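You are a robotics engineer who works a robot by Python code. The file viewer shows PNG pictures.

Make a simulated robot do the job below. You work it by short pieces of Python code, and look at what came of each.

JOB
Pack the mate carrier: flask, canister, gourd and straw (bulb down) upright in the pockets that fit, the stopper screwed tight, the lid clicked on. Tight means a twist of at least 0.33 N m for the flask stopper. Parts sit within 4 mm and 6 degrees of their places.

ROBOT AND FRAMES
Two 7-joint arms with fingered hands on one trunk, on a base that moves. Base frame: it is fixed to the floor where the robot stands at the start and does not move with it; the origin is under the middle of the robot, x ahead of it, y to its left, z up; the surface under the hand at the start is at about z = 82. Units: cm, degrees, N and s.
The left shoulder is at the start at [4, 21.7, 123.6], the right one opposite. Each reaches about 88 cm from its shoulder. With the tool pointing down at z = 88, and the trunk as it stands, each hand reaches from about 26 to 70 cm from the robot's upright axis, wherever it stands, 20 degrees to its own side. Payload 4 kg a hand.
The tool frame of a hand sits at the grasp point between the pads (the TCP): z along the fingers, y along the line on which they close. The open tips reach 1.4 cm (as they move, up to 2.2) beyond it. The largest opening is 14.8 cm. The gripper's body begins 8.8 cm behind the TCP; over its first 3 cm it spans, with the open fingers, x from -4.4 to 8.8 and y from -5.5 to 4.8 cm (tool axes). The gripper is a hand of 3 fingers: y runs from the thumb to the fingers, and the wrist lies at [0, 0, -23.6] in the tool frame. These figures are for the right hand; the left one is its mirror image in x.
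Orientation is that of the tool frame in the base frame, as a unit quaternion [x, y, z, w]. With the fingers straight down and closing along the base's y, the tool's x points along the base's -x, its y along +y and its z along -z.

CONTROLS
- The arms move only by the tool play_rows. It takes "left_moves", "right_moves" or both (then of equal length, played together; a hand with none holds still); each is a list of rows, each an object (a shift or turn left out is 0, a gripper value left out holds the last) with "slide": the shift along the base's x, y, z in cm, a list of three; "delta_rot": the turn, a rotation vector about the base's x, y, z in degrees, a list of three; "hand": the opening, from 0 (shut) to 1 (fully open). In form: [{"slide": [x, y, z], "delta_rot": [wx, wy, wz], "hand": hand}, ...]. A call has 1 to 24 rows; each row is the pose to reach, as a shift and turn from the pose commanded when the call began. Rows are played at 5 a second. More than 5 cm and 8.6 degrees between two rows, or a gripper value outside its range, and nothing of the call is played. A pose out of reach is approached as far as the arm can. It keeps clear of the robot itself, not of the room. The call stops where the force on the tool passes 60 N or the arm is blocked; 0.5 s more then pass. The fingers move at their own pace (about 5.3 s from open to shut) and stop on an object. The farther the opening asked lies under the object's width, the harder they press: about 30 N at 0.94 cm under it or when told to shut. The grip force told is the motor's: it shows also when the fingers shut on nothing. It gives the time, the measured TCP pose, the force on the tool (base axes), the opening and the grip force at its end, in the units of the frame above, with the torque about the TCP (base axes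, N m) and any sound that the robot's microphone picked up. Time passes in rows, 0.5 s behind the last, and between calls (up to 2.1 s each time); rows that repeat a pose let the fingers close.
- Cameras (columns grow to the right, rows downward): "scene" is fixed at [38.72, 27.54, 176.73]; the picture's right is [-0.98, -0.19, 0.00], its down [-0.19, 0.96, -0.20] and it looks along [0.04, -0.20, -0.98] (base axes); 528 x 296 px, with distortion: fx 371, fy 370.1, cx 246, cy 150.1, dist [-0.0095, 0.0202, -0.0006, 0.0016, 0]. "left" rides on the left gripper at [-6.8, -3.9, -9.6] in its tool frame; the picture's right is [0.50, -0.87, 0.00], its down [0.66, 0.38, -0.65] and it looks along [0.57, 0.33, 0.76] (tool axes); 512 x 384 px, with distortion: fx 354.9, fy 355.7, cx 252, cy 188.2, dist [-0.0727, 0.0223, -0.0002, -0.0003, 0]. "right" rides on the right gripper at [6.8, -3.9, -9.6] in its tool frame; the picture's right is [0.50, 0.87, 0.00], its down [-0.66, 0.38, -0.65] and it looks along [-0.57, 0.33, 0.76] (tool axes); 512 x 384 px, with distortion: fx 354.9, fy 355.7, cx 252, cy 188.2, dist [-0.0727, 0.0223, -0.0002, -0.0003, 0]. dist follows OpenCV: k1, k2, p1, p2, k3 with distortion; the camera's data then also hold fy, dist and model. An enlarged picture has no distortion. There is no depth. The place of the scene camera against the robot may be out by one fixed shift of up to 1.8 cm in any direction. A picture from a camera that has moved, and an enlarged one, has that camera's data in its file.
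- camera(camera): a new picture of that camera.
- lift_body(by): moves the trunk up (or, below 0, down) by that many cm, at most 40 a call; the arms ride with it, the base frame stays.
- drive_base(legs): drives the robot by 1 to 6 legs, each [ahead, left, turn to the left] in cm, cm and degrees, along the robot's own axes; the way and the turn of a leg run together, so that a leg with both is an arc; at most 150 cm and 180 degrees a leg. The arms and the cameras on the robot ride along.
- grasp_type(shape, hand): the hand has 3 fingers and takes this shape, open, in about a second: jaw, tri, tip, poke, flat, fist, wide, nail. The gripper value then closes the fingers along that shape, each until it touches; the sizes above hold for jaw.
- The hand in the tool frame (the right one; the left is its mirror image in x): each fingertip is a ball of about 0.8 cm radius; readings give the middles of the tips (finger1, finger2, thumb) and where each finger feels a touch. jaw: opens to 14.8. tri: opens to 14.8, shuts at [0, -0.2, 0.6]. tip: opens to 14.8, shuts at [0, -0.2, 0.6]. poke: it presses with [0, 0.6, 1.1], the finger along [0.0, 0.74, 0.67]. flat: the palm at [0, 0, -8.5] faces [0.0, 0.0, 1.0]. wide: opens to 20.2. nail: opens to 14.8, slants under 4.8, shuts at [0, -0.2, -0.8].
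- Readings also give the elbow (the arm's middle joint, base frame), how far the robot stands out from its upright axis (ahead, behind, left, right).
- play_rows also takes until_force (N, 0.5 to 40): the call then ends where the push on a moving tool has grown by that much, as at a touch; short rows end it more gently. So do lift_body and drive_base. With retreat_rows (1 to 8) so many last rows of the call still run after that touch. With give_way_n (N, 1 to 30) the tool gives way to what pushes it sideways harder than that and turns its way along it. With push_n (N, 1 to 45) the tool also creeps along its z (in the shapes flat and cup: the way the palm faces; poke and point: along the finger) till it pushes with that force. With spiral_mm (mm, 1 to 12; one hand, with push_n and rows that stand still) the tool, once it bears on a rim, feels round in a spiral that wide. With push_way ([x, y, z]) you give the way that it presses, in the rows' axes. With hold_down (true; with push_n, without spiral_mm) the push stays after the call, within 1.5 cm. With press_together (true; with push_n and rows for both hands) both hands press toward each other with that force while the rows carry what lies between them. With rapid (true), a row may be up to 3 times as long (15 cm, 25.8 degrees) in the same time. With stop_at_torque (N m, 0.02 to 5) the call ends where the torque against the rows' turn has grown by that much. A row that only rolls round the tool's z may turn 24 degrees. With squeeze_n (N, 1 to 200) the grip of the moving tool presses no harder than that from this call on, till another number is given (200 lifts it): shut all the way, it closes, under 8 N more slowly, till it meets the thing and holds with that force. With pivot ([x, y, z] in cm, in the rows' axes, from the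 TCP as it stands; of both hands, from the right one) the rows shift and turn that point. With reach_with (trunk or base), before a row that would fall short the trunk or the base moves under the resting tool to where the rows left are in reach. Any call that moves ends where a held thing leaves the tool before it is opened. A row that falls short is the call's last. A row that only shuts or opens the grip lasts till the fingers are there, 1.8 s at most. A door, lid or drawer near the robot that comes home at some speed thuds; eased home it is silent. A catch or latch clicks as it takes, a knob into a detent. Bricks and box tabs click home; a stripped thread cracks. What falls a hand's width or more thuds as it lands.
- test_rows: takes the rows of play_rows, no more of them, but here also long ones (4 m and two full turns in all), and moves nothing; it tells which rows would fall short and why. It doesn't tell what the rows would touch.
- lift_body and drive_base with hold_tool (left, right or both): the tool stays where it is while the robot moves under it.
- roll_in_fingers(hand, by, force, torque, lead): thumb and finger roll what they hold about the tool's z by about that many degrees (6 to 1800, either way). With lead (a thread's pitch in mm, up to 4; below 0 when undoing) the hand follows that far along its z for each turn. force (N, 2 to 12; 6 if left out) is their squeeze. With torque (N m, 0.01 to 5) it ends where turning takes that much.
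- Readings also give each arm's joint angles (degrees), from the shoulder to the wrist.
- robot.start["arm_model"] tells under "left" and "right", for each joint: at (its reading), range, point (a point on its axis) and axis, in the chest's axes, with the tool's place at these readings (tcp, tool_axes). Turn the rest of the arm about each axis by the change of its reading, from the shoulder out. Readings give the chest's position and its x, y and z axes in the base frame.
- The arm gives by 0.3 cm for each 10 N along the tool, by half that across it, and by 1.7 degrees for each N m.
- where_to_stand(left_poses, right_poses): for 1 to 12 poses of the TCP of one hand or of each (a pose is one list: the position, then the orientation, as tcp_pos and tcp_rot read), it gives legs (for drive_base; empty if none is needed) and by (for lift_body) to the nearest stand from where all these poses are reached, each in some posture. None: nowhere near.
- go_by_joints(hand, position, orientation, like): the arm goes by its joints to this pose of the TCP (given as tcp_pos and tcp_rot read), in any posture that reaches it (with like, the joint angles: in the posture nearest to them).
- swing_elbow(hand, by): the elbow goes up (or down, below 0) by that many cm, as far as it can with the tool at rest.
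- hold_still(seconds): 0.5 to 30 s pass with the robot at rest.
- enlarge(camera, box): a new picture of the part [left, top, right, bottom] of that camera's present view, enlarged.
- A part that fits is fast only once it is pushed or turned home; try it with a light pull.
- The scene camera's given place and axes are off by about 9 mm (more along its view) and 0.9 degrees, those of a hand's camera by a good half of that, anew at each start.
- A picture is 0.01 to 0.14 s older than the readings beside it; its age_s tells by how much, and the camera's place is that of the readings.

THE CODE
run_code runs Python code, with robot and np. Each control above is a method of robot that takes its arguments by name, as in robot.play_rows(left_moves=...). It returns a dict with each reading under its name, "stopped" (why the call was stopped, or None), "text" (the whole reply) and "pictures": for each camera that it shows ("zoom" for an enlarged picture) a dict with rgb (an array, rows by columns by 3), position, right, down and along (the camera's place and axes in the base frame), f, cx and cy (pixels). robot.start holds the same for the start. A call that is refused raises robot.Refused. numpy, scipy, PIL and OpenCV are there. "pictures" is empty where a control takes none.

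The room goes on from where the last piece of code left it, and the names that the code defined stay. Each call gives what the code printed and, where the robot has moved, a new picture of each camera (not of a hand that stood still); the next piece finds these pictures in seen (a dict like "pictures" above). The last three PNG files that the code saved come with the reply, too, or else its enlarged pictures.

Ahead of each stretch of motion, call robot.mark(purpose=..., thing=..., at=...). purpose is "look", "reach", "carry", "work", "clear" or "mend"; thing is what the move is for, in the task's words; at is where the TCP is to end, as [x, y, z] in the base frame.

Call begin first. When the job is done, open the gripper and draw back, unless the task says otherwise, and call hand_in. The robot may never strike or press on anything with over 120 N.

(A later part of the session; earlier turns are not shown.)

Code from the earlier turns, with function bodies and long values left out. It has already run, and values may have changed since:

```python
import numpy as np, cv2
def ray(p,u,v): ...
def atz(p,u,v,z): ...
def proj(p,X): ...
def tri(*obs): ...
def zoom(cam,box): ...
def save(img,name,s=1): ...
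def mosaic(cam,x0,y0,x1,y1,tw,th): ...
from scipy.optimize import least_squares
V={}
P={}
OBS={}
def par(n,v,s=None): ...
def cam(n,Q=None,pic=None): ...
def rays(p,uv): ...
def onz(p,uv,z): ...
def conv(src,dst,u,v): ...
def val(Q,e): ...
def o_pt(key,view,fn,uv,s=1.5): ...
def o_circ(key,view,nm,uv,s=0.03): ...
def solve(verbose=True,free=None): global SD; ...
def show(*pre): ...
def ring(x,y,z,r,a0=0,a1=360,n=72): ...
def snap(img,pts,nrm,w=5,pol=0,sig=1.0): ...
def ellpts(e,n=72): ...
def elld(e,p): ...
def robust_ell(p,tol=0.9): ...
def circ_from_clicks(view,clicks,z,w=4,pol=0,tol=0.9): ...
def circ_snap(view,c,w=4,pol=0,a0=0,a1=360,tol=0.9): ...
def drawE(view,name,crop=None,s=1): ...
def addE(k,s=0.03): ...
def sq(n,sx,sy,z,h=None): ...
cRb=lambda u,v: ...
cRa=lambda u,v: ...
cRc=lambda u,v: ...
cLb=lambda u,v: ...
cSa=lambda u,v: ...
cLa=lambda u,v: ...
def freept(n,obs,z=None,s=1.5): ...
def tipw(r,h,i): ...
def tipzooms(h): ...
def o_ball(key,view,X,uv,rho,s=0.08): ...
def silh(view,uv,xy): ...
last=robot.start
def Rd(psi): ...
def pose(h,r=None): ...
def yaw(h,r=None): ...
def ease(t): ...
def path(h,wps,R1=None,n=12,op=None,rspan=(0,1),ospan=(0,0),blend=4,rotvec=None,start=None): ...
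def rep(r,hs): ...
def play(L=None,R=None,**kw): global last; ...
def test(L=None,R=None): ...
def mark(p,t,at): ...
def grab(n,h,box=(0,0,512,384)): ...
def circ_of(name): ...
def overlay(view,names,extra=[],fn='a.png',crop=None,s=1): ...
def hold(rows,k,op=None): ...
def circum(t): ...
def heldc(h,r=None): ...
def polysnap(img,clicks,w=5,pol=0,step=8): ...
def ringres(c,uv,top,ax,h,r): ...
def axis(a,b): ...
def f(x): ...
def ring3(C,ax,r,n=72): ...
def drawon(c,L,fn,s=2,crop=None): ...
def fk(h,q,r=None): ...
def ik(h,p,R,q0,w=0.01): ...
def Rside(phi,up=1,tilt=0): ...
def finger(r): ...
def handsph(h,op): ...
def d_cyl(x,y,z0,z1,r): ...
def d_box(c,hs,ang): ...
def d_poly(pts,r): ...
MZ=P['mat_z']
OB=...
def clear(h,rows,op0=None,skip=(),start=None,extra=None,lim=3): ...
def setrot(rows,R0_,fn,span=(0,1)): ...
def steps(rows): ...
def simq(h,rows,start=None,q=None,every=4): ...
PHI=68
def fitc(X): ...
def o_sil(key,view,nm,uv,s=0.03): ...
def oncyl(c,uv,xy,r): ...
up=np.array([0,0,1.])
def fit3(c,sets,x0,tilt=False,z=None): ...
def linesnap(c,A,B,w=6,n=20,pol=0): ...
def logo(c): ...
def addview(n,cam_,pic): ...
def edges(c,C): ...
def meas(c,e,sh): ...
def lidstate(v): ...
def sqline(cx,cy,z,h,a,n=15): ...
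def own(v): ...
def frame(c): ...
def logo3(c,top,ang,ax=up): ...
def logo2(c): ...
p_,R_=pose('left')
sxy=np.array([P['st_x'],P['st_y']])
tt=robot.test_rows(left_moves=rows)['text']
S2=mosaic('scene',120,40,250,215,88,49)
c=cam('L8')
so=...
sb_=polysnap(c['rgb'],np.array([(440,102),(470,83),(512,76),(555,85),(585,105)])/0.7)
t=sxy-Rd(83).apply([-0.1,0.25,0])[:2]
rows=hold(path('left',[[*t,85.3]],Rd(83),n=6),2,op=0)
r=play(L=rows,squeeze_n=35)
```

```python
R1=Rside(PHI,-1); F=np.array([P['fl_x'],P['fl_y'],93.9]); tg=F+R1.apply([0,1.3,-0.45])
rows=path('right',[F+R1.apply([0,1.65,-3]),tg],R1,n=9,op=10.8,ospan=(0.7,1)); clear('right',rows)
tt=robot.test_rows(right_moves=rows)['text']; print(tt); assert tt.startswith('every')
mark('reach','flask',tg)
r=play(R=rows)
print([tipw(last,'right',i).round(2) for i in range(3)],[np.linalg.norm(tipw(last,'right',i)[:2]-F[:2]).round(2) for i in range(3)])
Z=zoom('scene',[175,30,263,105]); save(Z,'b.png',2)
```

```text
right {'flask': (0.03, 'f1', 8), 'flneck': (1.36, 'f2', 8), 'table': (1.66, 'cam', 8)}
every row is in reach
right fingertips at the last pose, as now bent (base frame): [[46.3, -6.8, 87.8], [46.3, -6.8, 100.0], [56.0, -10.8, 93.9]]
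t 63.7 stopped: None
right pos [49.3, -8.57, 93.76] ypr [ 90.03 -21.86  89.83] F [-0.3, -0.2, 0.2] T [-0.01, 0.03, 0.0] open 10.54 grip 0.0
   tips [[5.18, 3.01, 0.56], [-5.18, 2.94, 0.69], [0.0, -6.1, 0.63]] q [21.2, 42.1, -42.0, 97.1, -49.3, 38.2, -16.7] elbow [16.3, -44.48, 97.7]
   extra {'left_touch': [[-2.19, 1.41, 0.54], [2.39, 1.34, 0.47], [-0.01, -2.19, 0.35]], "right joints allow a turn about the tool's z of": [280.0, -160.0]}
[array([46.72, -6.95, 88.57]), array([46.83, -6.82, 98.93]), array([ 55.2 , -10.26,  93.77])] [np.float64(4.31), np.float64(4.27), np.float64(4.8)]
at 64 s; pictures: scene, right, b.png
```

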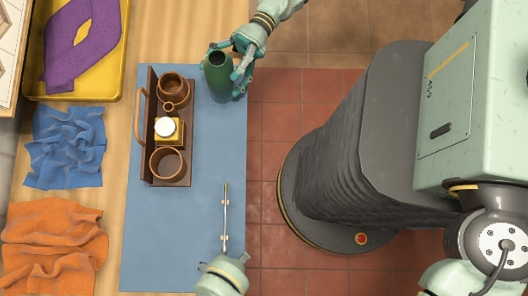

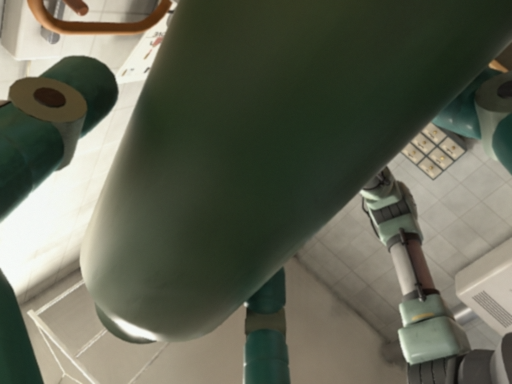

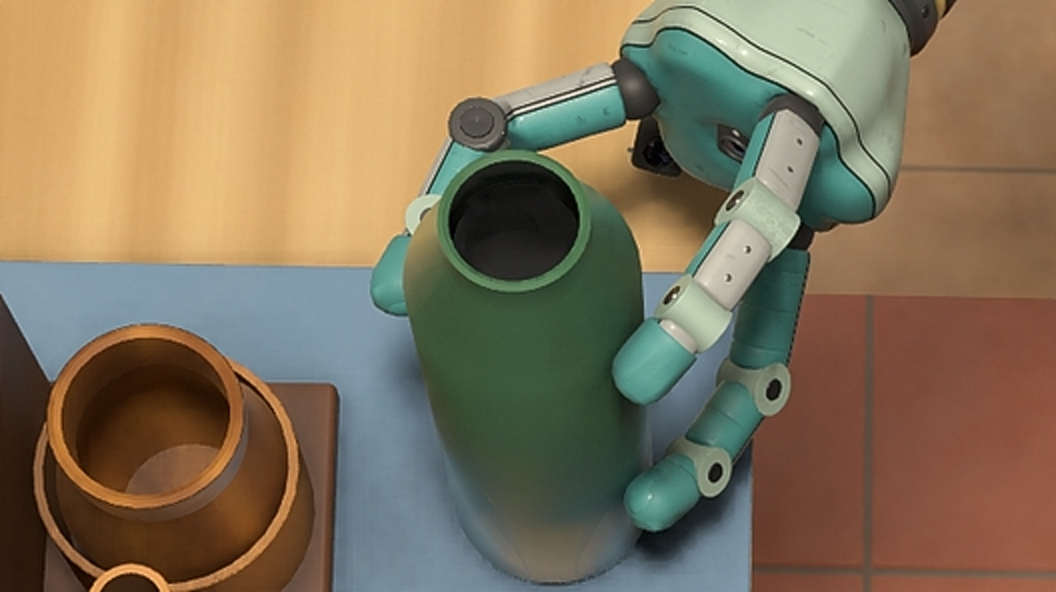

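```python
d=[float(v) for v in R1.apply([0,0.12,0])]
r=play(R=[dict(slide=d,hand=0.0) for _ in range(5)],squeeze_n=30)
def flaskscene():
    Z=zoom('scene',[175,40,263,105]); cz=cam('S0',pic=Z); V['tmp']=dict(cam='scene',pic=Z)
    q=circ_snap('tmp',circ_of('fl_i'),10,1); del V['tmp']; return Z,fitc(onz(cz,q,P['fl_z']))
Z,fc=flaskscene(); print(fc,P['fl_x'],P['fl_y']); save(Z,'b.png',2)
```

```text
t 66.4 stopped: None
right pos [49.23, -8.65, 93.82] ypr [ 89.9 -21.9  90.1] F [-1.3, 0.5, 0.2] T [0.01, 0.04, 0.0] open 8.04 grip 0.0
   tips [[3.41, 2.12, 0.62], [-3.36, 2.09, 0.56], [-0.02, -5.92, 0.58]] q [20.9, 42.1, -41.7, 97.1, -49.0, 38.4, -16.8] elbow [16.18, -44.9, 97.73]
   extra {'left_mean force': [-0.09, -0.04, -0.13], 'left_touch': [[-2.24, 1.35, 0.48], [2.42, 1.47, 0.51], [0.01, -2.05, 0.41]], 'right_mean force': [-0.5, 0.41, -0.04], 'right_touch': [[3.34, 1.54, 0.52], [-3.48, 1.55, 0.51], [-0.03, -5.16, 0.58]], "right joints allow a turn about the tool's z of": [280.0, -160.0]}
(array([51.08, -9.07]), np.float64(1.7847503551283623)) 50.641739334836814 -8.730395732933578
at 66 s; pictures: scene, right, b.png
```

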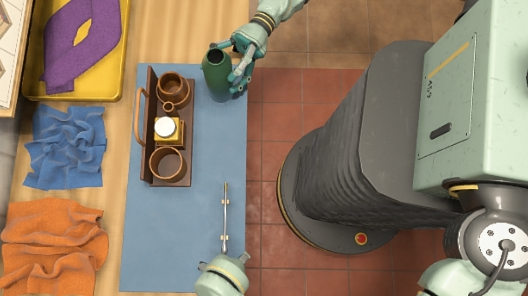

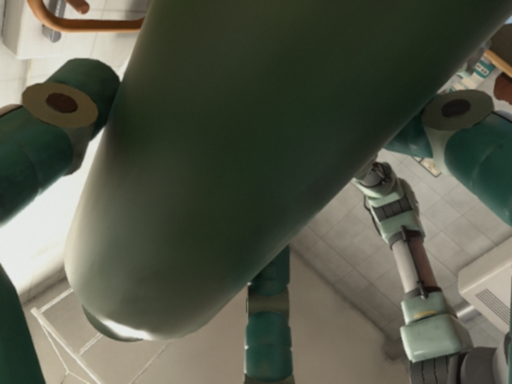

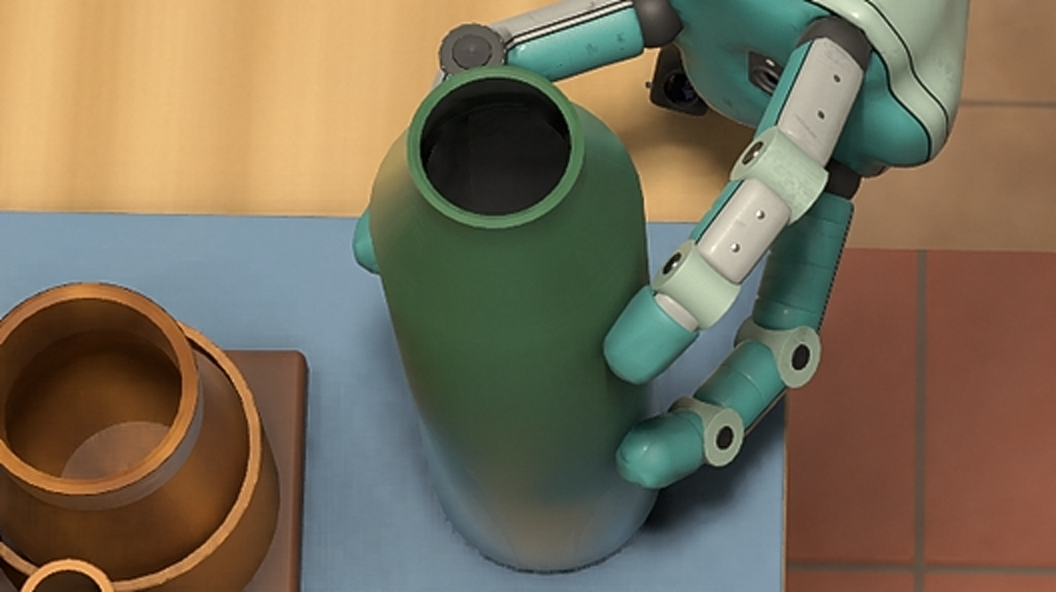

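```python
r=robot.hold_still(seconds=0.6); last={**last,**r}; rep(r,['right'])
Z,fc=flaskscene(); print(fc); save(Z,'b.png',2)
```

```text
t 67.0 stopped: None
right pos [49.23, -8.66, 93.81] ypr [ 89.73 -22.08  90.12] F [0.0, 0.4, -0.8] T [0.04, 0.07, 0.03] open 7.86 grip 0.0
   tips [[3.18, 2.1, 0.67], [-3.36, 2.09, 0.56], [-0.02, -5.92, 0.58]] q [20.9, 42.1, -41.7, 97.2, -49.0, 38.4, -16.7] elbow [16.18, -44.9, 97.73]
   extra {'left_mean force': [0.11, -0.03, -0.1], 'left_touch': [[-2.22, 1.33, 0.56], [2.38, 1.55, 0.48], [0.05, -2.0, 0.42]], 'right_mean force': [-0.67, 0.5, -0.31], 'right_touch': [[3.23, 1.38, 0.59], [-3.46, 1.41, 0.42], [0.02, -5.31, 0.67]]}
(array([51.06, -8.98]), np.float64(1.6998788243632768))
at 67 s; pictures: scene, right, b.png
```

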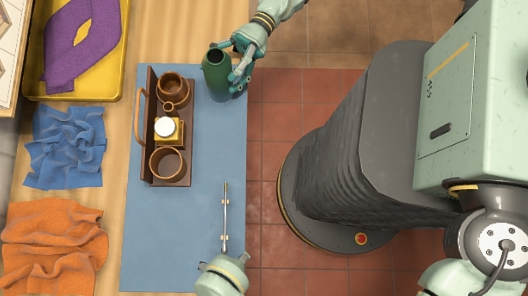

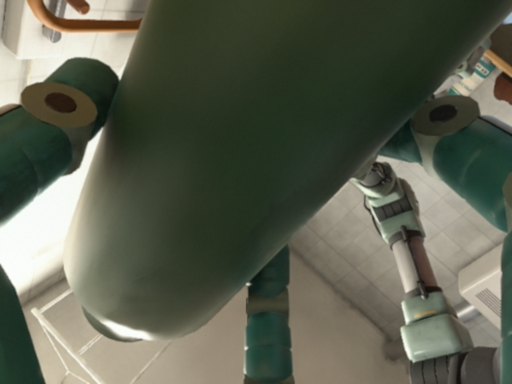

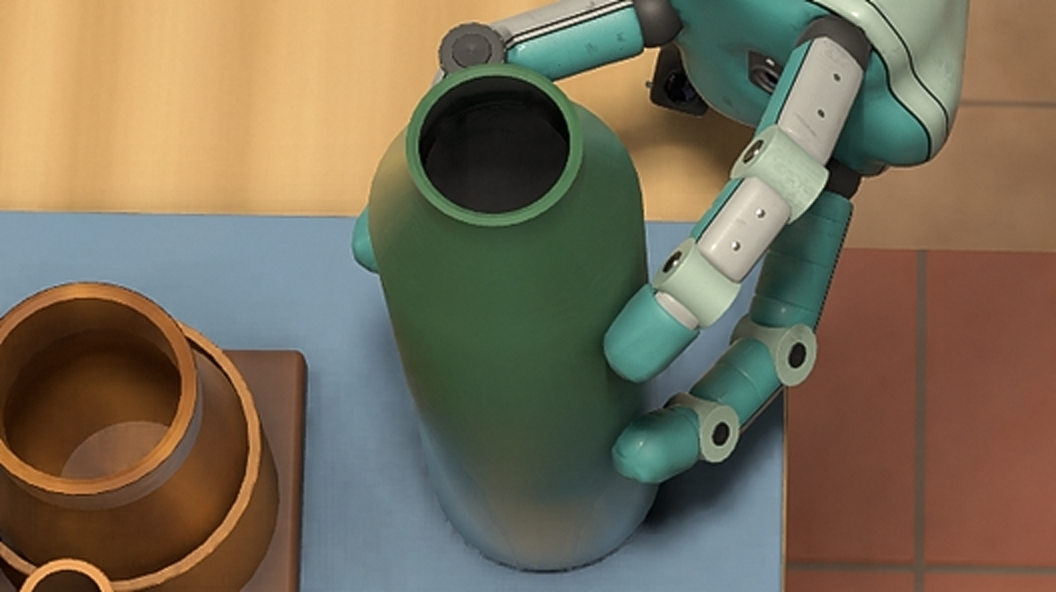

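```python
r=play(R=[dict(hand=0.0) for _ in range(5)])
Z,fc=flaskscene(); print(fc); save(Z,'b.png',2)
```

```text
t 68.6 stopped: None
right pos [49.14, -8.59, 93.79] ypr [ 89.85 -22.19  90.15] F [0.1, 0.3, 0.5] T [0.02, -0.04, 0.01] open 6.75 grip 30.0
   tips [[0.41, 1.71, -0.25], [-1.02, 1.8, -0.18], [-0.02, -5.75, 0.62]] q [20.8, 42.1, -41.6, 97.2, -49.0, 38.5, -16.9] elbow [16.2, -44.59, 98.0]
   extra {'left_mean force': [-0.09, 0.06, 0.15], 'left_touch': [[-2.25, 1.37, 0.53], [2.31, 1.53, 0.5], [0.03, -2.09, 0.43]], 'right_mean force': [-0.57, 0.44, 0.08], 'right_touch': [[0.41, 1.28, -0.21], [-0.83, 1.28, -0.2], [-0.07, -5.48, 0.2]], "right joints allow a turn about the tool's z of": [280.0, -160.0]}
(array([50.99, -9.09]), np.float64(1.7488974959359174))
at 69 s; pictures: scene, right, b.png
```

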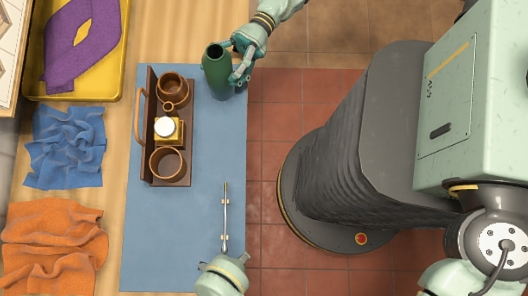

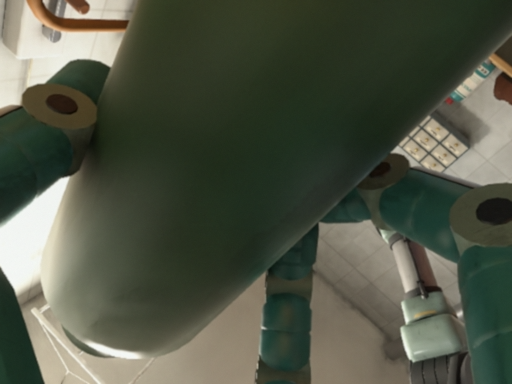

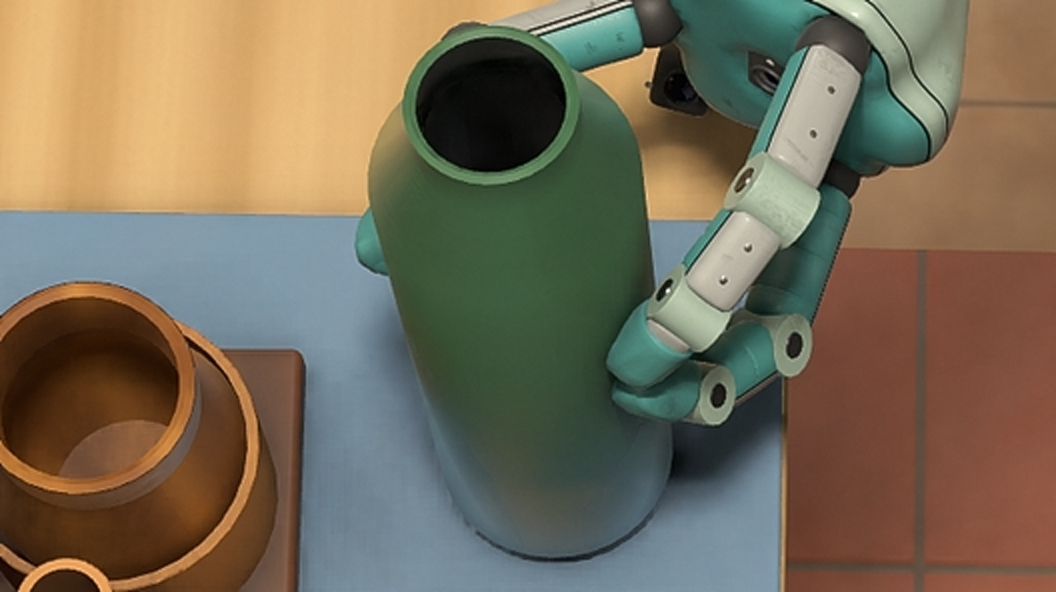

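```python
grab('R5','right'); c=cam('R5'); cz=cam('S0',pic=Z)
h2=lambda L: np.array(L,float)/2-.25
qi=polysnap(Z['rgb'],h2([(416,104),(438,57),(491,37),(544,57),(566,104),(544,152),(491,171),(438,152),(416,106)]),3,step=4)
sl=polysnap(Z['rgb'],h2([(392,285),(410,345),(428,405)]),3,step=4); sr=polysnap(Z['rgb'],h2([(642,180),(648,235),(653,280)]),3,step=4); bt=polysnap(Z['rgb'],h2([(480,535),(520,555),(565,558),(610,547),(650,515)]),3,step=4)
def silres(c,uv,top,ax,r):
    o,d=rays(c,uv); n=np.cross(d,ax); n/=np.linalg.norm(n,axis=1)[:,None]; return np.abs(n@(top-o))-r
def silpts(c,top,ax,r,h0,h1,side,w=8,n=20):
    v=c['position']-top; v=v-ax*(v@ax); D=np.linalg.norm(v); u=v/D; t=np.cross(ax,u); e=u*r/D+side*t*np.sqrt(1-(r/D)**2)
    return linesnap(c,top-ax*h0+r*e,top-ax*h1+r*e,w,n)
def f(x,more=()):
    top=x[:3];ax=axis(*x[3:5])
    return np.concatenate([ringres(cz,qi,top,ax,0,P['fl_ri']),silres(cz,sl,top,ax,3.4),silres(cz,sr,top,ax,3.4),ringres(cz,bt,top,ax,20,3.35),[(x[2]-P['fl_z'])*0.5]]+[silres(cc,q,top,ax,P['fl_rb']) for cc,q in more])
s=least_squares(f,[51,-9.8,103.1,0,0],loss='soft_l1',f_scale=0.03); print(s.x,np.std(s.fun))
top=s.x[:3];ax=axis(*s.x[3:])
more=[(c,silpts(c,top,ax,3.38,3.5,7,sd,16)) for sd in (1,-1)]+[(c,silpts(c,top,ax,3.38,11.5,14,sd,16)) for sd in (1,-1)]
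more=[m for m in more if len(m[1])]
s=least_squares(f,s.x,args=(more,),loss='soft_l1',f_scale=0.03); print(s.x,np.std(s.fun)); top=s.x[:3];ax=axis(*s.x[3:]); print('bottom',top-20*ax)
drawon(c,[ring3(top-ax*h,ax,3.38) for h in (3,6,12)]+[ring3(top,ax,2.1)],'a.png',0.8); drawon(cz,[ring3(top-ax*h,ax,3.38) for h in (3,20)]+[ring3(top,ax,2.1)],'b.png')
```

```text
[ 51.43 -10.13 103.13   2.06  -2.33] 0.02752288402509068
[ 51.47 -10.19 103.     2.09  -2.38] 0.060500807371187924
bottom [50.74 -9.36 83.03]
at 69 s; pictures: a.png, b.png
```

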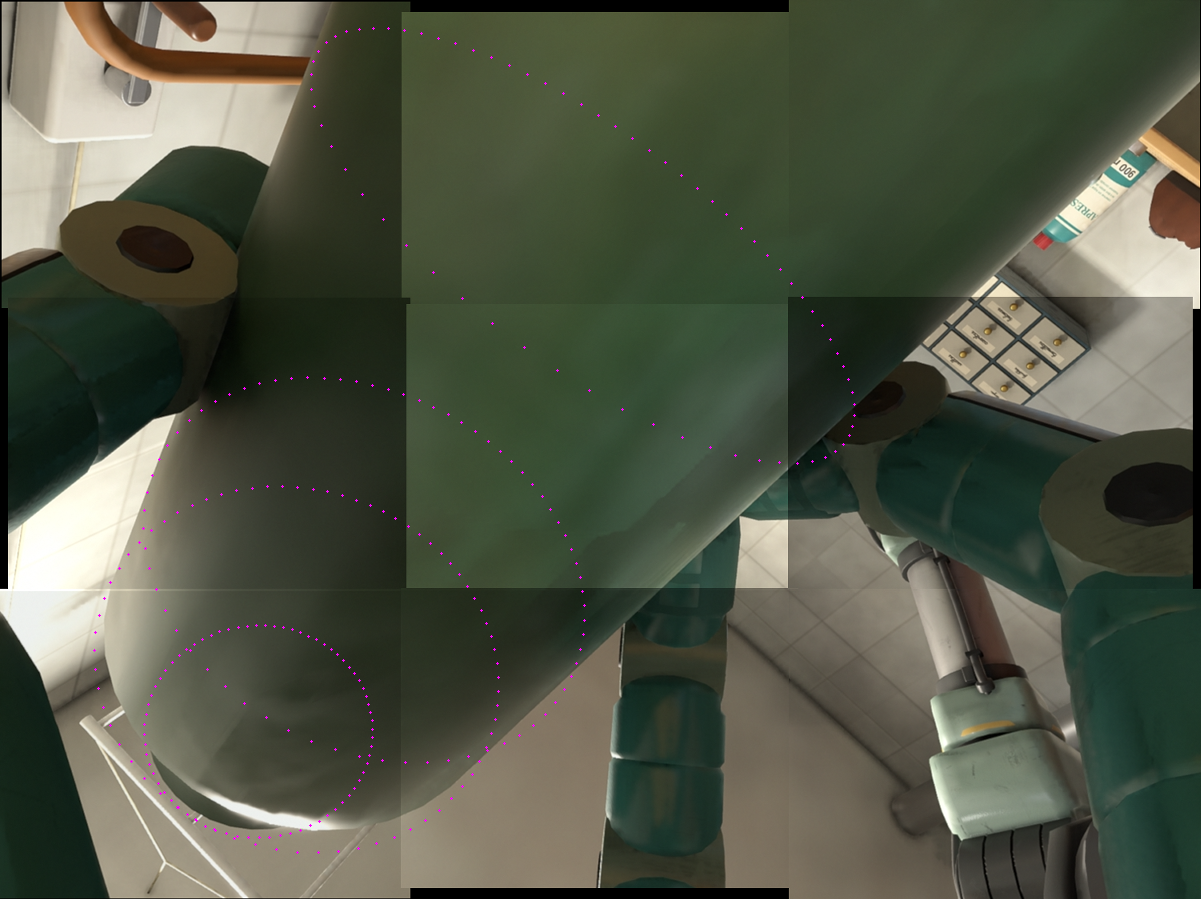

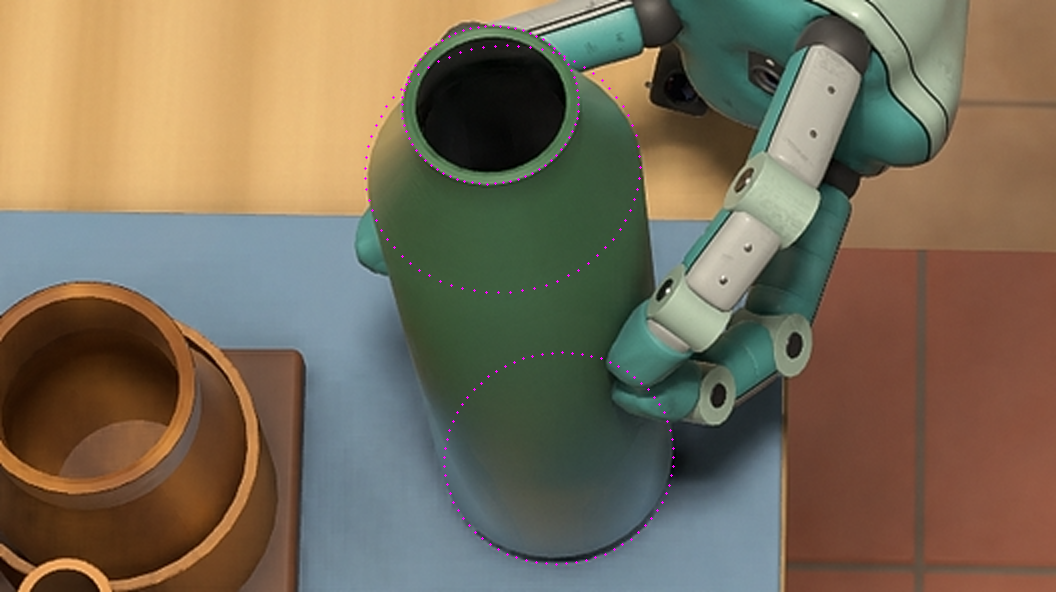

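```python
p_,R_=pose('right'); piv=np.array([52.9,-11.9,83.13])-p_
mark('work','flask',p_+[-0.4,0.45,-0.4])
rows=[dict(slide=[0,0,-0.16*k],delta_rot=[-2.35*k,-2.08*k,0]) for k in (0.35,0.75,1,1,1)]
r=play(R=rows,pivot=[float(v) for v in piv])
def flaskfit(name,guess,rim=True):
    global Z
    Z=zoom('scene',[175,40,263,105]); cz=cam('S0',pic=Z); V['tmp']=dict(cam='scene',pic=Z)
    grab(name,'right'); c=cam(name); x=np.array(guess,float)
    if rim:
        g=Z['rgb'].astype(int); m=((g.sum(2)<150)&(g[...,1]-g[...,0]<8)).astype(np.uint8); m=cv2.morphologyEx(m,cv2.MORPH_OPEN,np.ones((5,5)))
        q=max(cv2.findContours(m,cv2.RETR_EXTERNAL,cv2.CHAIN_APPROX_NONE)[0],key=cv2.contourArea)[:,0]; cc,rr=fitc(onz(cz,q.astype(float),P['fl_z'])); x[:2]=cc
        qi=circ_snap('tmp',(*cc,P['fl_z'],P['fl_ri']),4,1); print('rim',fitc(onz(cz,qi,P['fl_z'])),len(qi))
    del V['tmp']
    for w in (3,1.5,1):
        top=x[:3];ax=axis(*x[3:])
        S=[(c,silpts(c,top,ax,3.38,a,b,sd,8*w)) for sd in (1,-1) for a,b in((4.2,7),(11.5,14))]+[(cz,silpts(cz,top,ax,3.4,a,b,sd,2.5*w)) for sd in (1,-1) for a,b in((4.2,8),(13,19))]
        S=[m for m in S if len(m[1])]
        def f(x):
            top=x[:3];ax=axis(*x[3:5]); return np.concatenate(([ringres(cz,qi,top,ax,0,P['fl_ri'])] if rim else [])+[[(x[2]-P['fl_z'])*2]]+[silres(cc_,q,top,ax,3.38) for cc_,q in S])
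        s=least_squares(f,x,loss='cauchy',f_scale=0.04); x=s.x
    print('flask',x,np.median(np.abs(s.fun)).round(3)); top=x[:3];ax=axis(*x[3:])
    drawon(cz,[ring3(top-ax*h,ax,3.38) for h in (3.8,20)]+[ring3(top,ax,2.1)],'b.png'); return x
FX=flaskfit('R6',[50.75,-9.35,103.13,0,0])
```

```text
t 70.0 stopped: None
right pos [48.77, -8.31, 93.51] ypr [ 92.19 -22.06  88.68] F [-1.6, 0.1, 2.6] T [0.02, -0.04, 0.02] open 6.51 grip 30.2
   tips [[0.55, 1.5, -0.03], [-1.24, 1.35, 0.0], [0.01, -6.08, 0.55]] q [21.0, 42.6, -42.6, 98.4, -50.7, 36.8, -17.3] elbow [16.22, -44.65, 97.87]
   extra {'left_mean force': [-0.08, 0.23, -0.04], 'left_touch': [[-2.24, 1.41, 0.52], [2.41, 1.53, 0.5], [0.0, -2.01, 0.41]], 'right_mean force': [-0.98, -0.54, 2.54], 'right_touch': [[0.54, 1.0, 0.03], [-1.21, 0.88, 0.03], [-0.03, -5.66, 0.24]], "right joints allow a turn about the tool's z of": [280.0, -160.0]}
rim (array([59.44, -1.62]), np.float64(1.935164939600559)) 29
flask [ 59.54  -1.79 103.14   0.68  -3.68] 0.051
at 70 s; pictures: scene, right, b.png
```

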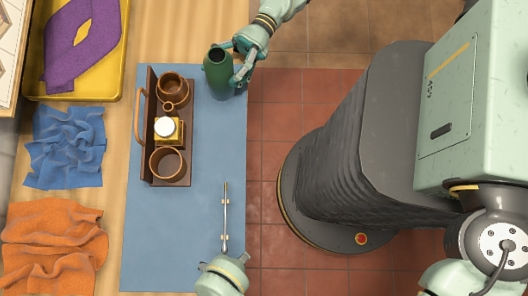

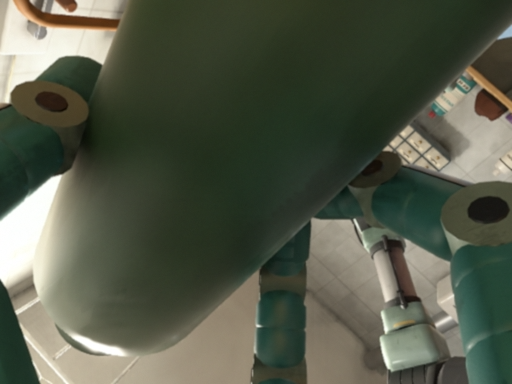

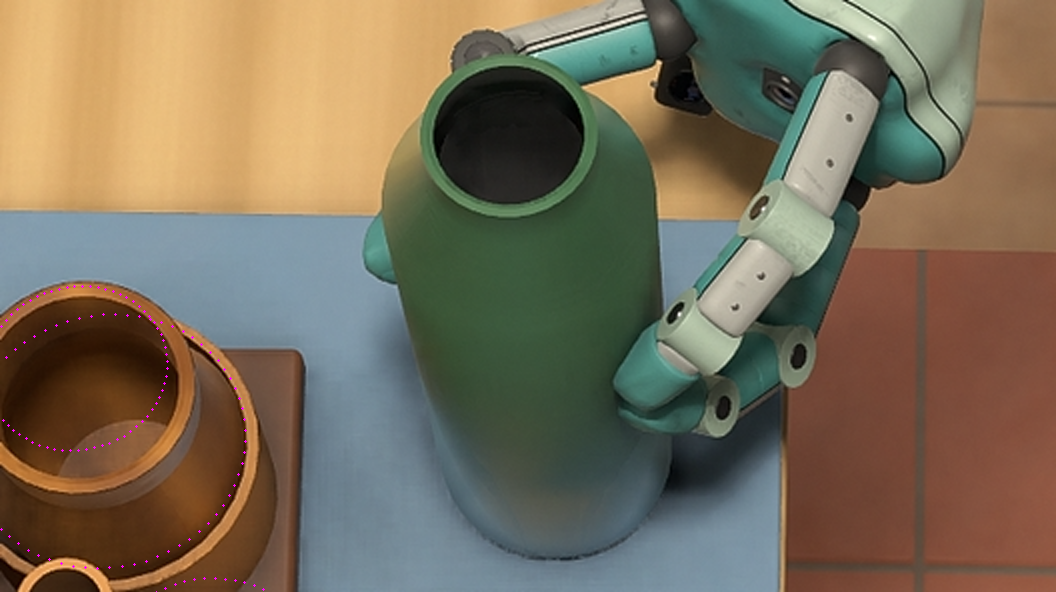

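```python
def flaskfit(name,guess,rim=True,scene=True):
    global Z
    Z=zoom('scene',[175,40,263,105]); cz=cam('S0',pic=Z); V['tmp']=dict(cam='scene',pic=Z)
    grab(name,'right'); c=cam(name); x=np.array(guess,float)
    if rim:
        qi=circ_snap('tmp',(*x[:2],P['fl_z'],P['fl_ri']),5,1); cc,rr=fitc(onz(cz,qi,P['fl_z'])); qi=circ_snap('tmp',(*cc,P['fl_z'],P['fl_ri']),3,1); print('rim',fitc(onz(cz,qi,P['fl_z'])),len(qi))
    del V['tmp']
    for w in (3,1.5,1):
        top=x[:3];ax=axis(*x[3:])
        S=[(c,silpts(c,top,ax,3.38,a,b,sd,8*w)) for sd in (1,-1) for a,b in((4.5,7),(11.5,14))]
        if scene: S+=[(cz,silpts(cz,top,ax,3.4,a,b,sd,2.5*w)) for sd in (1,-1) for a,b in((4.5,8),(13,19))]
        S=[m for m in S if len(m[1])]
        def f(x):
            top=x[:3];ax=axis(*x[3:5]); return np.concatenate(([ringres(cz,qi,top,ax,0,P['fl_ri'])] if rim else [])+[[(x[2]-P['fl_z'])*2]]+[silres(cc_,q,top,ax,3.38) for cc_,q in S])
        s=least_squares(f,x,loss='cauchy',f_scale=0.04); x=s.x
    print('flask',x,np.median(np.abs(s.fun)).round(3)); top=x[:3];ax=axis(*x[3:])
    if scene: drawon(cz,[ring3(top-ax*h,ax,3.38) for h in (3.8,20)]+[ring3(top,ax,2.1)],'b.png')
    return x
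FX=flaskfit('R6',[50.85,-9.35,103.13,0,0])
del OB['stopper']
OB['flask']=d_cyl(FX[0],FX[1],MZ,100.6,3.43); OB['flneck']=d_cyl(FX[0],FX[1],100,103.15,2.2)
p_,R_=pose('left'); cc,_=circum(last['left_fingertips']); print(cc)
PS=222; R1=Rd(PS); t=FX[:2]-R1.apply([cc[0],cc[1],0])[:2]
rows=path('left',[[p_[0]+1,p_[1]-2,99],[t[0]-2,t[1]+10,110],[*t,109.5],[*t,106.7]],R1,n=24,blend=12,rspan=(0.05,0.97)); steps(rows); clear('left',rows,extra=np.array([[0,0.3,0,2.9]])); test(L=rows); q=simq('left',rows)
q=simq('left',[dict(slide=[0,0,-3],delta_rot=[0,0,-a]) for a in range(0,341,20)],start=(np.r_[t,106.7],R1),q=q)
```

```text
rim (array([50.86, -9.43]), np.float64(1.7868321976273103)) 72
flask [ 50.86  -9.44 103.13  -0.11   0.31] 0.012
[0.11 0.37]
max step 3.68 7.86
left {'table': (-1.02, 'held', 0), 'flneck': (0.65, 'held', 23)}
every row is in reach
left fingertips at the last pose, as now bent (base frame): [[49.6, -12.1, 106.4], [53.7, -8.6, 106.4], [48.7, -7.3, 106.5]]
3 [  79.   66.  -97.  114. -129.   91.   28.] 0.0 elbow [ 21.  54. 120.]
7 [  88.   60.  -91.  117. -126.  108.   53.] 0.0 elbow [ 25.  52. 123.]
11 [  91.   40.  -83.  112. -127.  120.   92.] 0.0 elbow [ 34.  43. 125.]
15 [  93.   18.  -78.   96. -132.  128.  124.] 0.0 elbow [ 39.  30. 126.]
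19 [  93.    0.  -76.   75. -138.  131.  145.] 0.0 elbow [ 40.  19. 126.]
23 [  89.   -4.  -75.   70. -143.  131.  158.] 0.0 elbow [ 40.  16. 124.]
3 [  90.   -3.  -83.   71. -133.  119.  106.] 0.01 elbow [ 40.  17. 124.]
7 [  95.   -3.  -91.   71. -120.  110.   31.] 0.01 elbow [ 40.  17. 127.]
11 [  99.   -3.  -98.   71. -111.  103.  -47.] 0.01 elbow [ 40.  16. 129.]
15 [ 102.   -4. -103.   71. -104.   98. -126.] 0.01 elbow [ 39.  16. 131.]
17 [ 103.   -4. -104.   71. -102.   96. -165.] 0.01 elbow [ 39.  16. 131.]
at 70 s; pictures: scene, b.png
```

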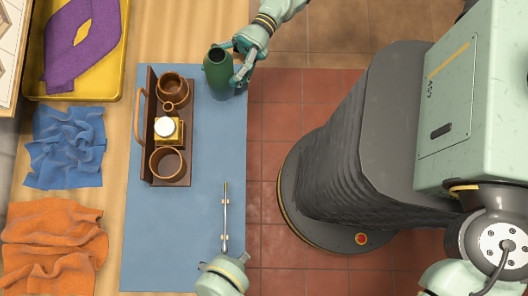

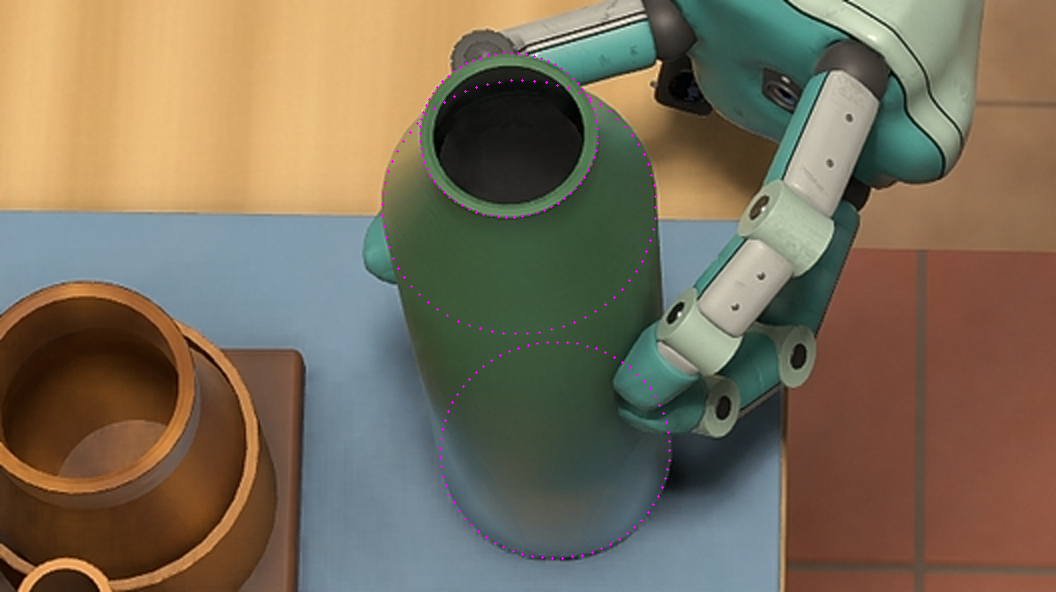

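```python
PS=227; R1=Rd(PS); t=FX[:2]-R1.apply([cc[0],cc[1],0])[:2]
rows=path('left',[[p_[0]+0.5,p_[1]-1,99],[t[0]-2,t[1]+10,110],[*t,109.5],[*t,106.5]],R1,n=24,blend=12,rspan=(0.05,0.98)); steps(rows)
tt=robot.test_rows(left_moves=rows)['text']; print(tt); assert tt.startswith('every')
mark('carry','stopper',[*t,104])
r=play(L=rows)
grab('L10','left'); hc=heldc('left'); print(circum(last['left_fingertips']),hc)
overlay('L10',[],[ring(FX[0],FX[1],P['fl_z'],P['fl_ro']),ring(hc[0],hc[1],last['left_tcp_pos'][2]-1.95,2.62)])
ZR=zoom('right',[0,256,170,384]); save(ZR,'b.png',1.5)
```

```text
max step 3.73 8.06
every row is in reach
left fingertips at the last pose, as now bent (base frame): [[49.9, -12.2, 106.2], [53.6, -8.3, 106.2], [48.6, -7.5, 106.3]]
t 76.2 stopped: None
left pos [50.61, -9.08, 106.67] ypr [-132.82    0.09    0.21] F [-0.7, -1.1, -0.4] T [-0.03, 0.01, 0.02] open 4.6 grip 30.2
   tips [[-2.59, 1.59, 0.45], [2.75, 1.72, 0.51], [0.08, -2.59, 0.37]] q [90.2, -3.8, -75.9, 71.9, -141.6, 130.3, 165.2] elbow [40.14, 16.39, 124.38]
   extra {'left_touch': [[-2.21, 1.52, 0.47], [2.31, 1.57, 0.53], [0.06, -2.04, 0.45]], 'right_touch': [[0.44, 1.02, 0.04], [-1.18, 0.92, -0.02], [0.01, -5.63, 0.31]], "left joints allow a turn about the tool's z of": [350.0, -20.0]}
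(array([0.11, 0.37]), np.float64(2.9628440869681008)) [ 50.96  -9.25 106.17]
at 76 s; pictures: scene, left, a.png, b.png
```

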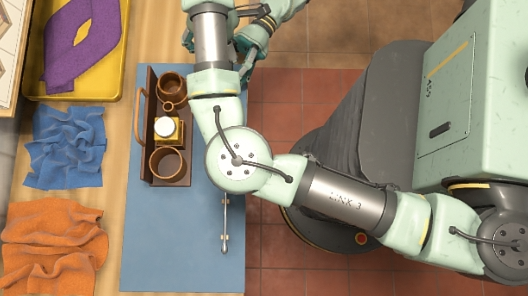

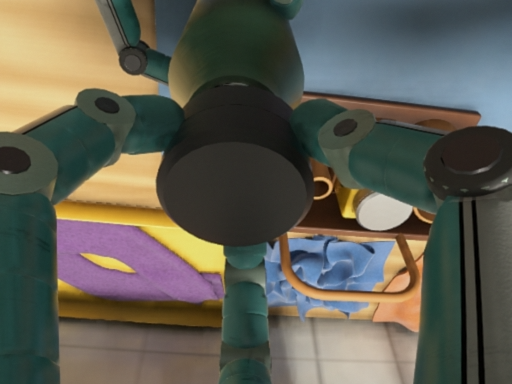

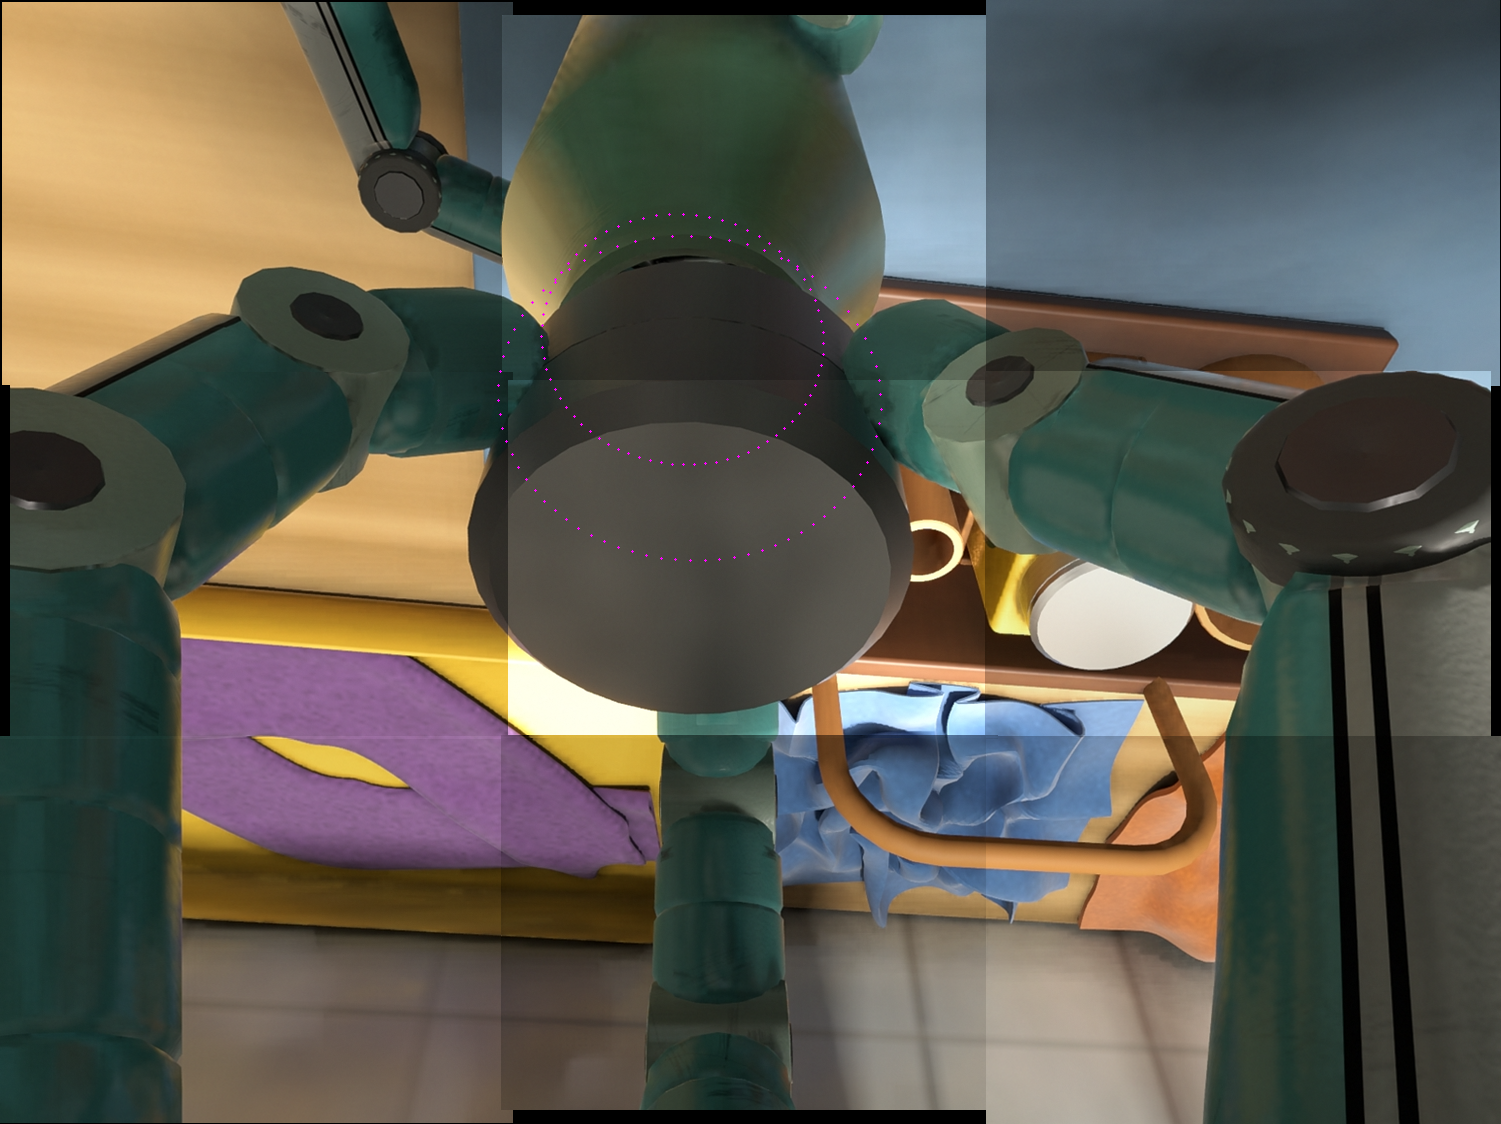

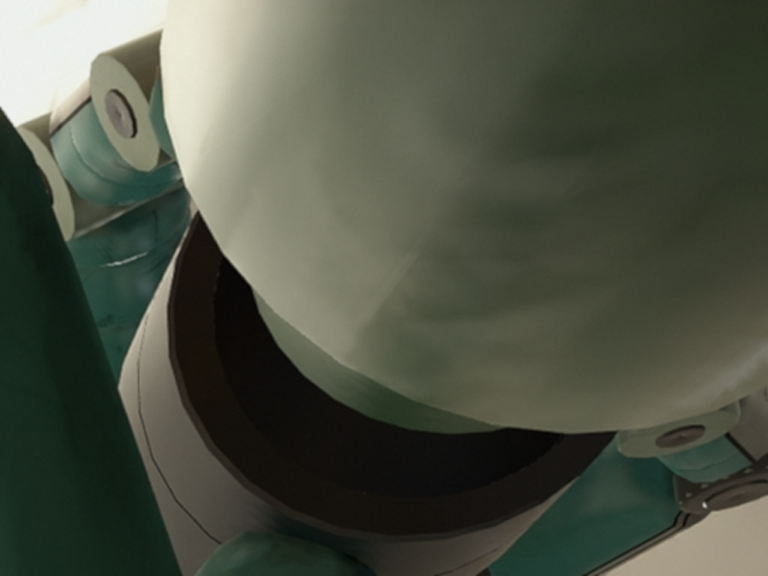

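```python
c=cam('L10'); im=c['rgb']
ZL=zoom('left',[150,50,320,178]); g=np.clip((ZL['rgb']/255.)**0.55*330,0,255); 
g9=np.clip((V['L9']['pic']['rgb'][200:740,420:980]/255.)**0.55*330,0,255); g10=np.clip((im[200:740,420:980]/255.)**0.55*330,0,255); save(np.hstack([g9,g10]),'a.png',1.3)
stp=circ_from_clicks('L10',[(490,560),(890,570),(688,422),(700,712)],107.7,3,0)
sbt=polysnap(im,[(565,308),(620,272),(685,260),(760,275),(820,315)]); sse=polysnap(im,[(555,357),(620,326),(690,318),(770,333),(830,372)],3)
print('top only',fit3(c,[(stp,0,P['st_rt'])],[50.9,-9.3,107.7]))
x,_=fit3(c,[(stp,0,P['st_rt'])],[50.9,-9.3,107.7]); print('bottom',fitc(onz(c,sbt,x[2]-2.98)))
# profile from the start picture
c0=cam('L0'); b0=polysnap(c0['rgb'],[cLa(*p) for p in [(245,370),(300,275),(380,225),(460,213),(550,240),(620,325)]],3,step=3)
t0=np.array([P['st_x'],P['st_y'],P['st_z']]); print('r bottom at start',np.median(ringres(c0,b0,t0,up,P['st_z']-P['mat_z'],0)),fitc(onz(c0,b0,P['mat_z'])),t0)
c1=cam('L1'); b1=polysnap(c1['rgb'],[(345,732),(375,715),(412,710),(450,716)],3,step=3); print(np.median(ringres(c1,b1,t0,up,P['st_z']-P['mat_z'],0)))
fo=polysnap(im,[(580,275),(625,246),(685,235),(745,246),(790,275)],4); print('neck',fit3(c,[(fo,0,P['fl_ro'])],[*FX[:2],103.1],z=103.13))
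sa=polysnap(im,[(575,30),(545,100),(518,165)]);sb=polysnap(im,[(845,88),(860,132),(874,175)]); print('sil',np.median(silres(c,sa,FX[:3],up,3.38)),np.median(silres(c,sb,FX[:3],up,3.38)))
addview('R7','right',ZR); cr=cam('R7'); k=lambda L:(np.array(L,float)+.5)/1.5-.5
ro=polysnap(ZR['rgb'],k([(178,255),(169,340),(192,425),(250,495),(340,535),(440,540),(530,510),(595,462)]),3); ri=polysnap(ZR['rgb'],k([(217,275),(220,350),(250,420),(320,478),(410,497),(500,478),(550,445)]),3); rn=polysnap(ZR['rgb'],k([(258,305),(290,362),(345,408),(420,432),(480,432)]),3)
print('right cam: outer',fitc(onz(cr,ro,x[2]-2.98)),'inner',fitc(onz(cr,ri,x[2]-2.98)),'neck',fitc(onz(cr,rn,103.1)))
```

```text
top only (array([ 51.23,  -9.09, 107.8 ,   0.  ,  -0.  ]), np.float64(0.013))
bottom (array([50.74, -9.31]), np.float64(2.1652571588889202))
r bottom at start 2.598507041134313 (array([40.16, 35.91]), np.float64(2.53491747764301)) [40.09 35.96 86.12]
2.5600660911267057
neck (array([ 51.11,  -9.29, 103.13,  -0.  ,  -0.  ]), np.float64(0.002))
sil -0.19015295705659985 -0.023295534023533904
right cam: outer (array([51.04, -9.3 ]), np.float64(2.523556149896922)) inner (array([51.04, -9.29]), np.float64(2.124192188519331)) neck (array([51.09, -9.43]), np.float64(2.0622520695580686))
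at 76 s; pictures: a.png
```

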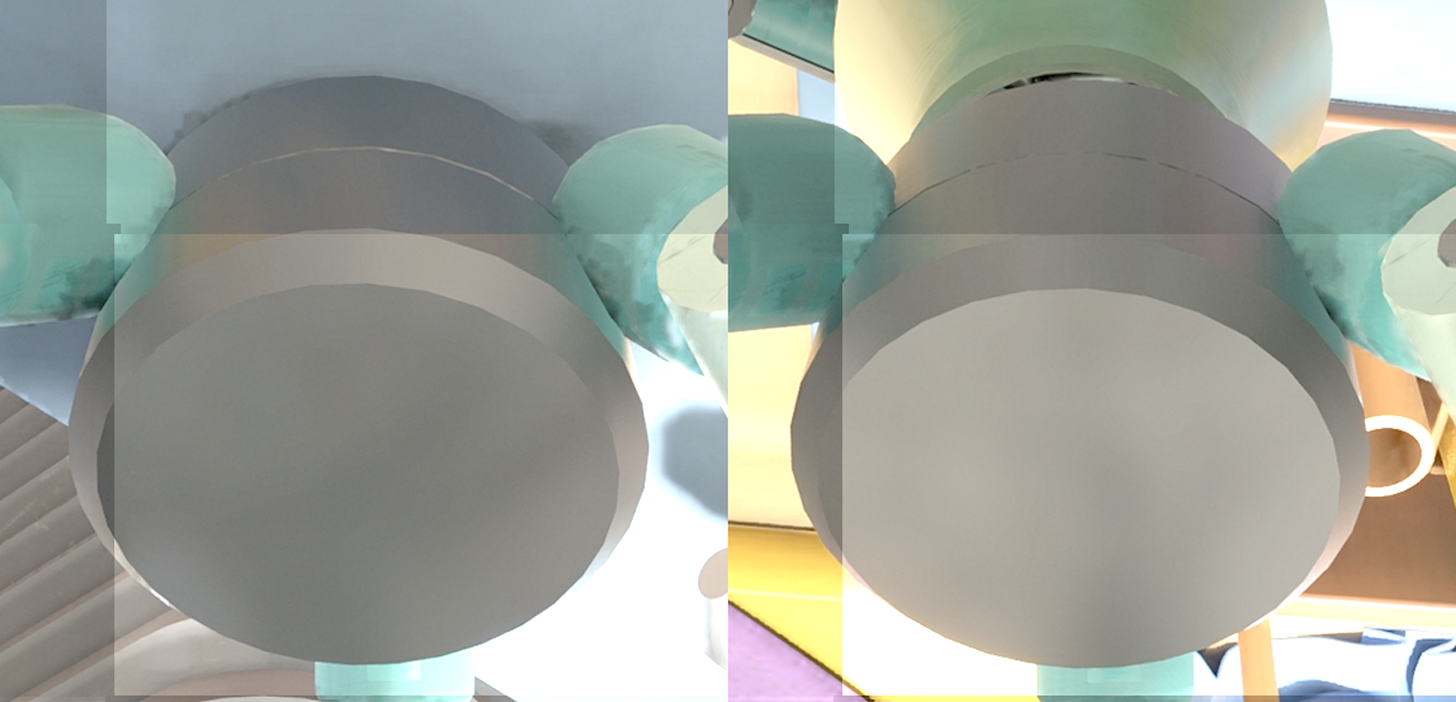

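```python
rows=[dict(slide=[-0.10,-0.18,-z]) for z in (0.4,0.9,1.3,1.55,1.75,1.95,2.15,2.35,2.55,2.75,2.95,3.1)]
r=play(L=rows,until_force=4); rep(r,['right'])
```

```text
t 78.4 stopped: stopped in row 8 (left hand): the force on the tool changed by as much as was asked; the commanded pose now lies on the row's line, as far along as the tool got
left pos [50.39, -9.37, 104.86] ypr [-132.82   -0.01    0.26] F [0.9, 1.4, 1.7] T [-0.01, -0.06, 0.04] open 4.6 grip 29.4
   tips [[-2.59, 1.59, 0.45], [2.75, 1.72, 0.51], [0.03, -2.64, 0.48]] q [88.1, -3.9, -76.3, 72.7, -142.6, 128.8, 166.6] elbow [40.26, 16.43, 123.06]
   extra {'left_touch': [[-2.22, 1.35, 0.54], [2.37, 1.43, 0.49], [0.05, -2.13, 0.36]], 'right_touch': [[0.63, 1.0, 0.03], [-1.15, 0.99, 0.06], [0.01, -5.72, 0.33]], "left joints allow a turn about the tool's z of": [350.0, -20.0], 'stopped in row 8 (left hand)': "the force on the tool changed by as much as was asked; the commanded pose now lies on the row's line, as far along as the tool got"}
t 78.4 stopped: stopped in row 8 (left hand): the force on the tool changed by as much as was asked; the commanded pose now lies on the row's line, as far along as the tool got
right pos [48.83, -8.36, 93.51] ypr [ 92.32 -21.95  88.7 ] F [-2.5, -0.2, 1.7] T [0.02, -0.08, -0.04] open 6.46 grip 30.0
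   tips [[0.43, 1.58, -0.07], [-1.24, 1.35, 0.0], [0.01, -6.08, 0.55]] q [21.2, 42.7, -42.8, 98.8, -50.8, 36.2, -16.7] elbow [16.41, -44.84, 98.01]
   extra {'left_touch': [[-2.22, 1.35, 0.54], [2.37, 1.43, 0.49], [0.05, -2.13, 0.36]], 'right_touch': [[0.63, 1.0, 0.03], [-1.15, 0.99, 0.06], [0.01, -5.72, 0.33]], "left joints allow a turn about the tool's z of": [350.0, -20.0], 'stopped in row 8 (left hand)': "the force on the tool changed by as much as was asked; the commanded pose now lies on the row's line, as far along as the tool got"}
at 78 s; pictures: scene, left
```

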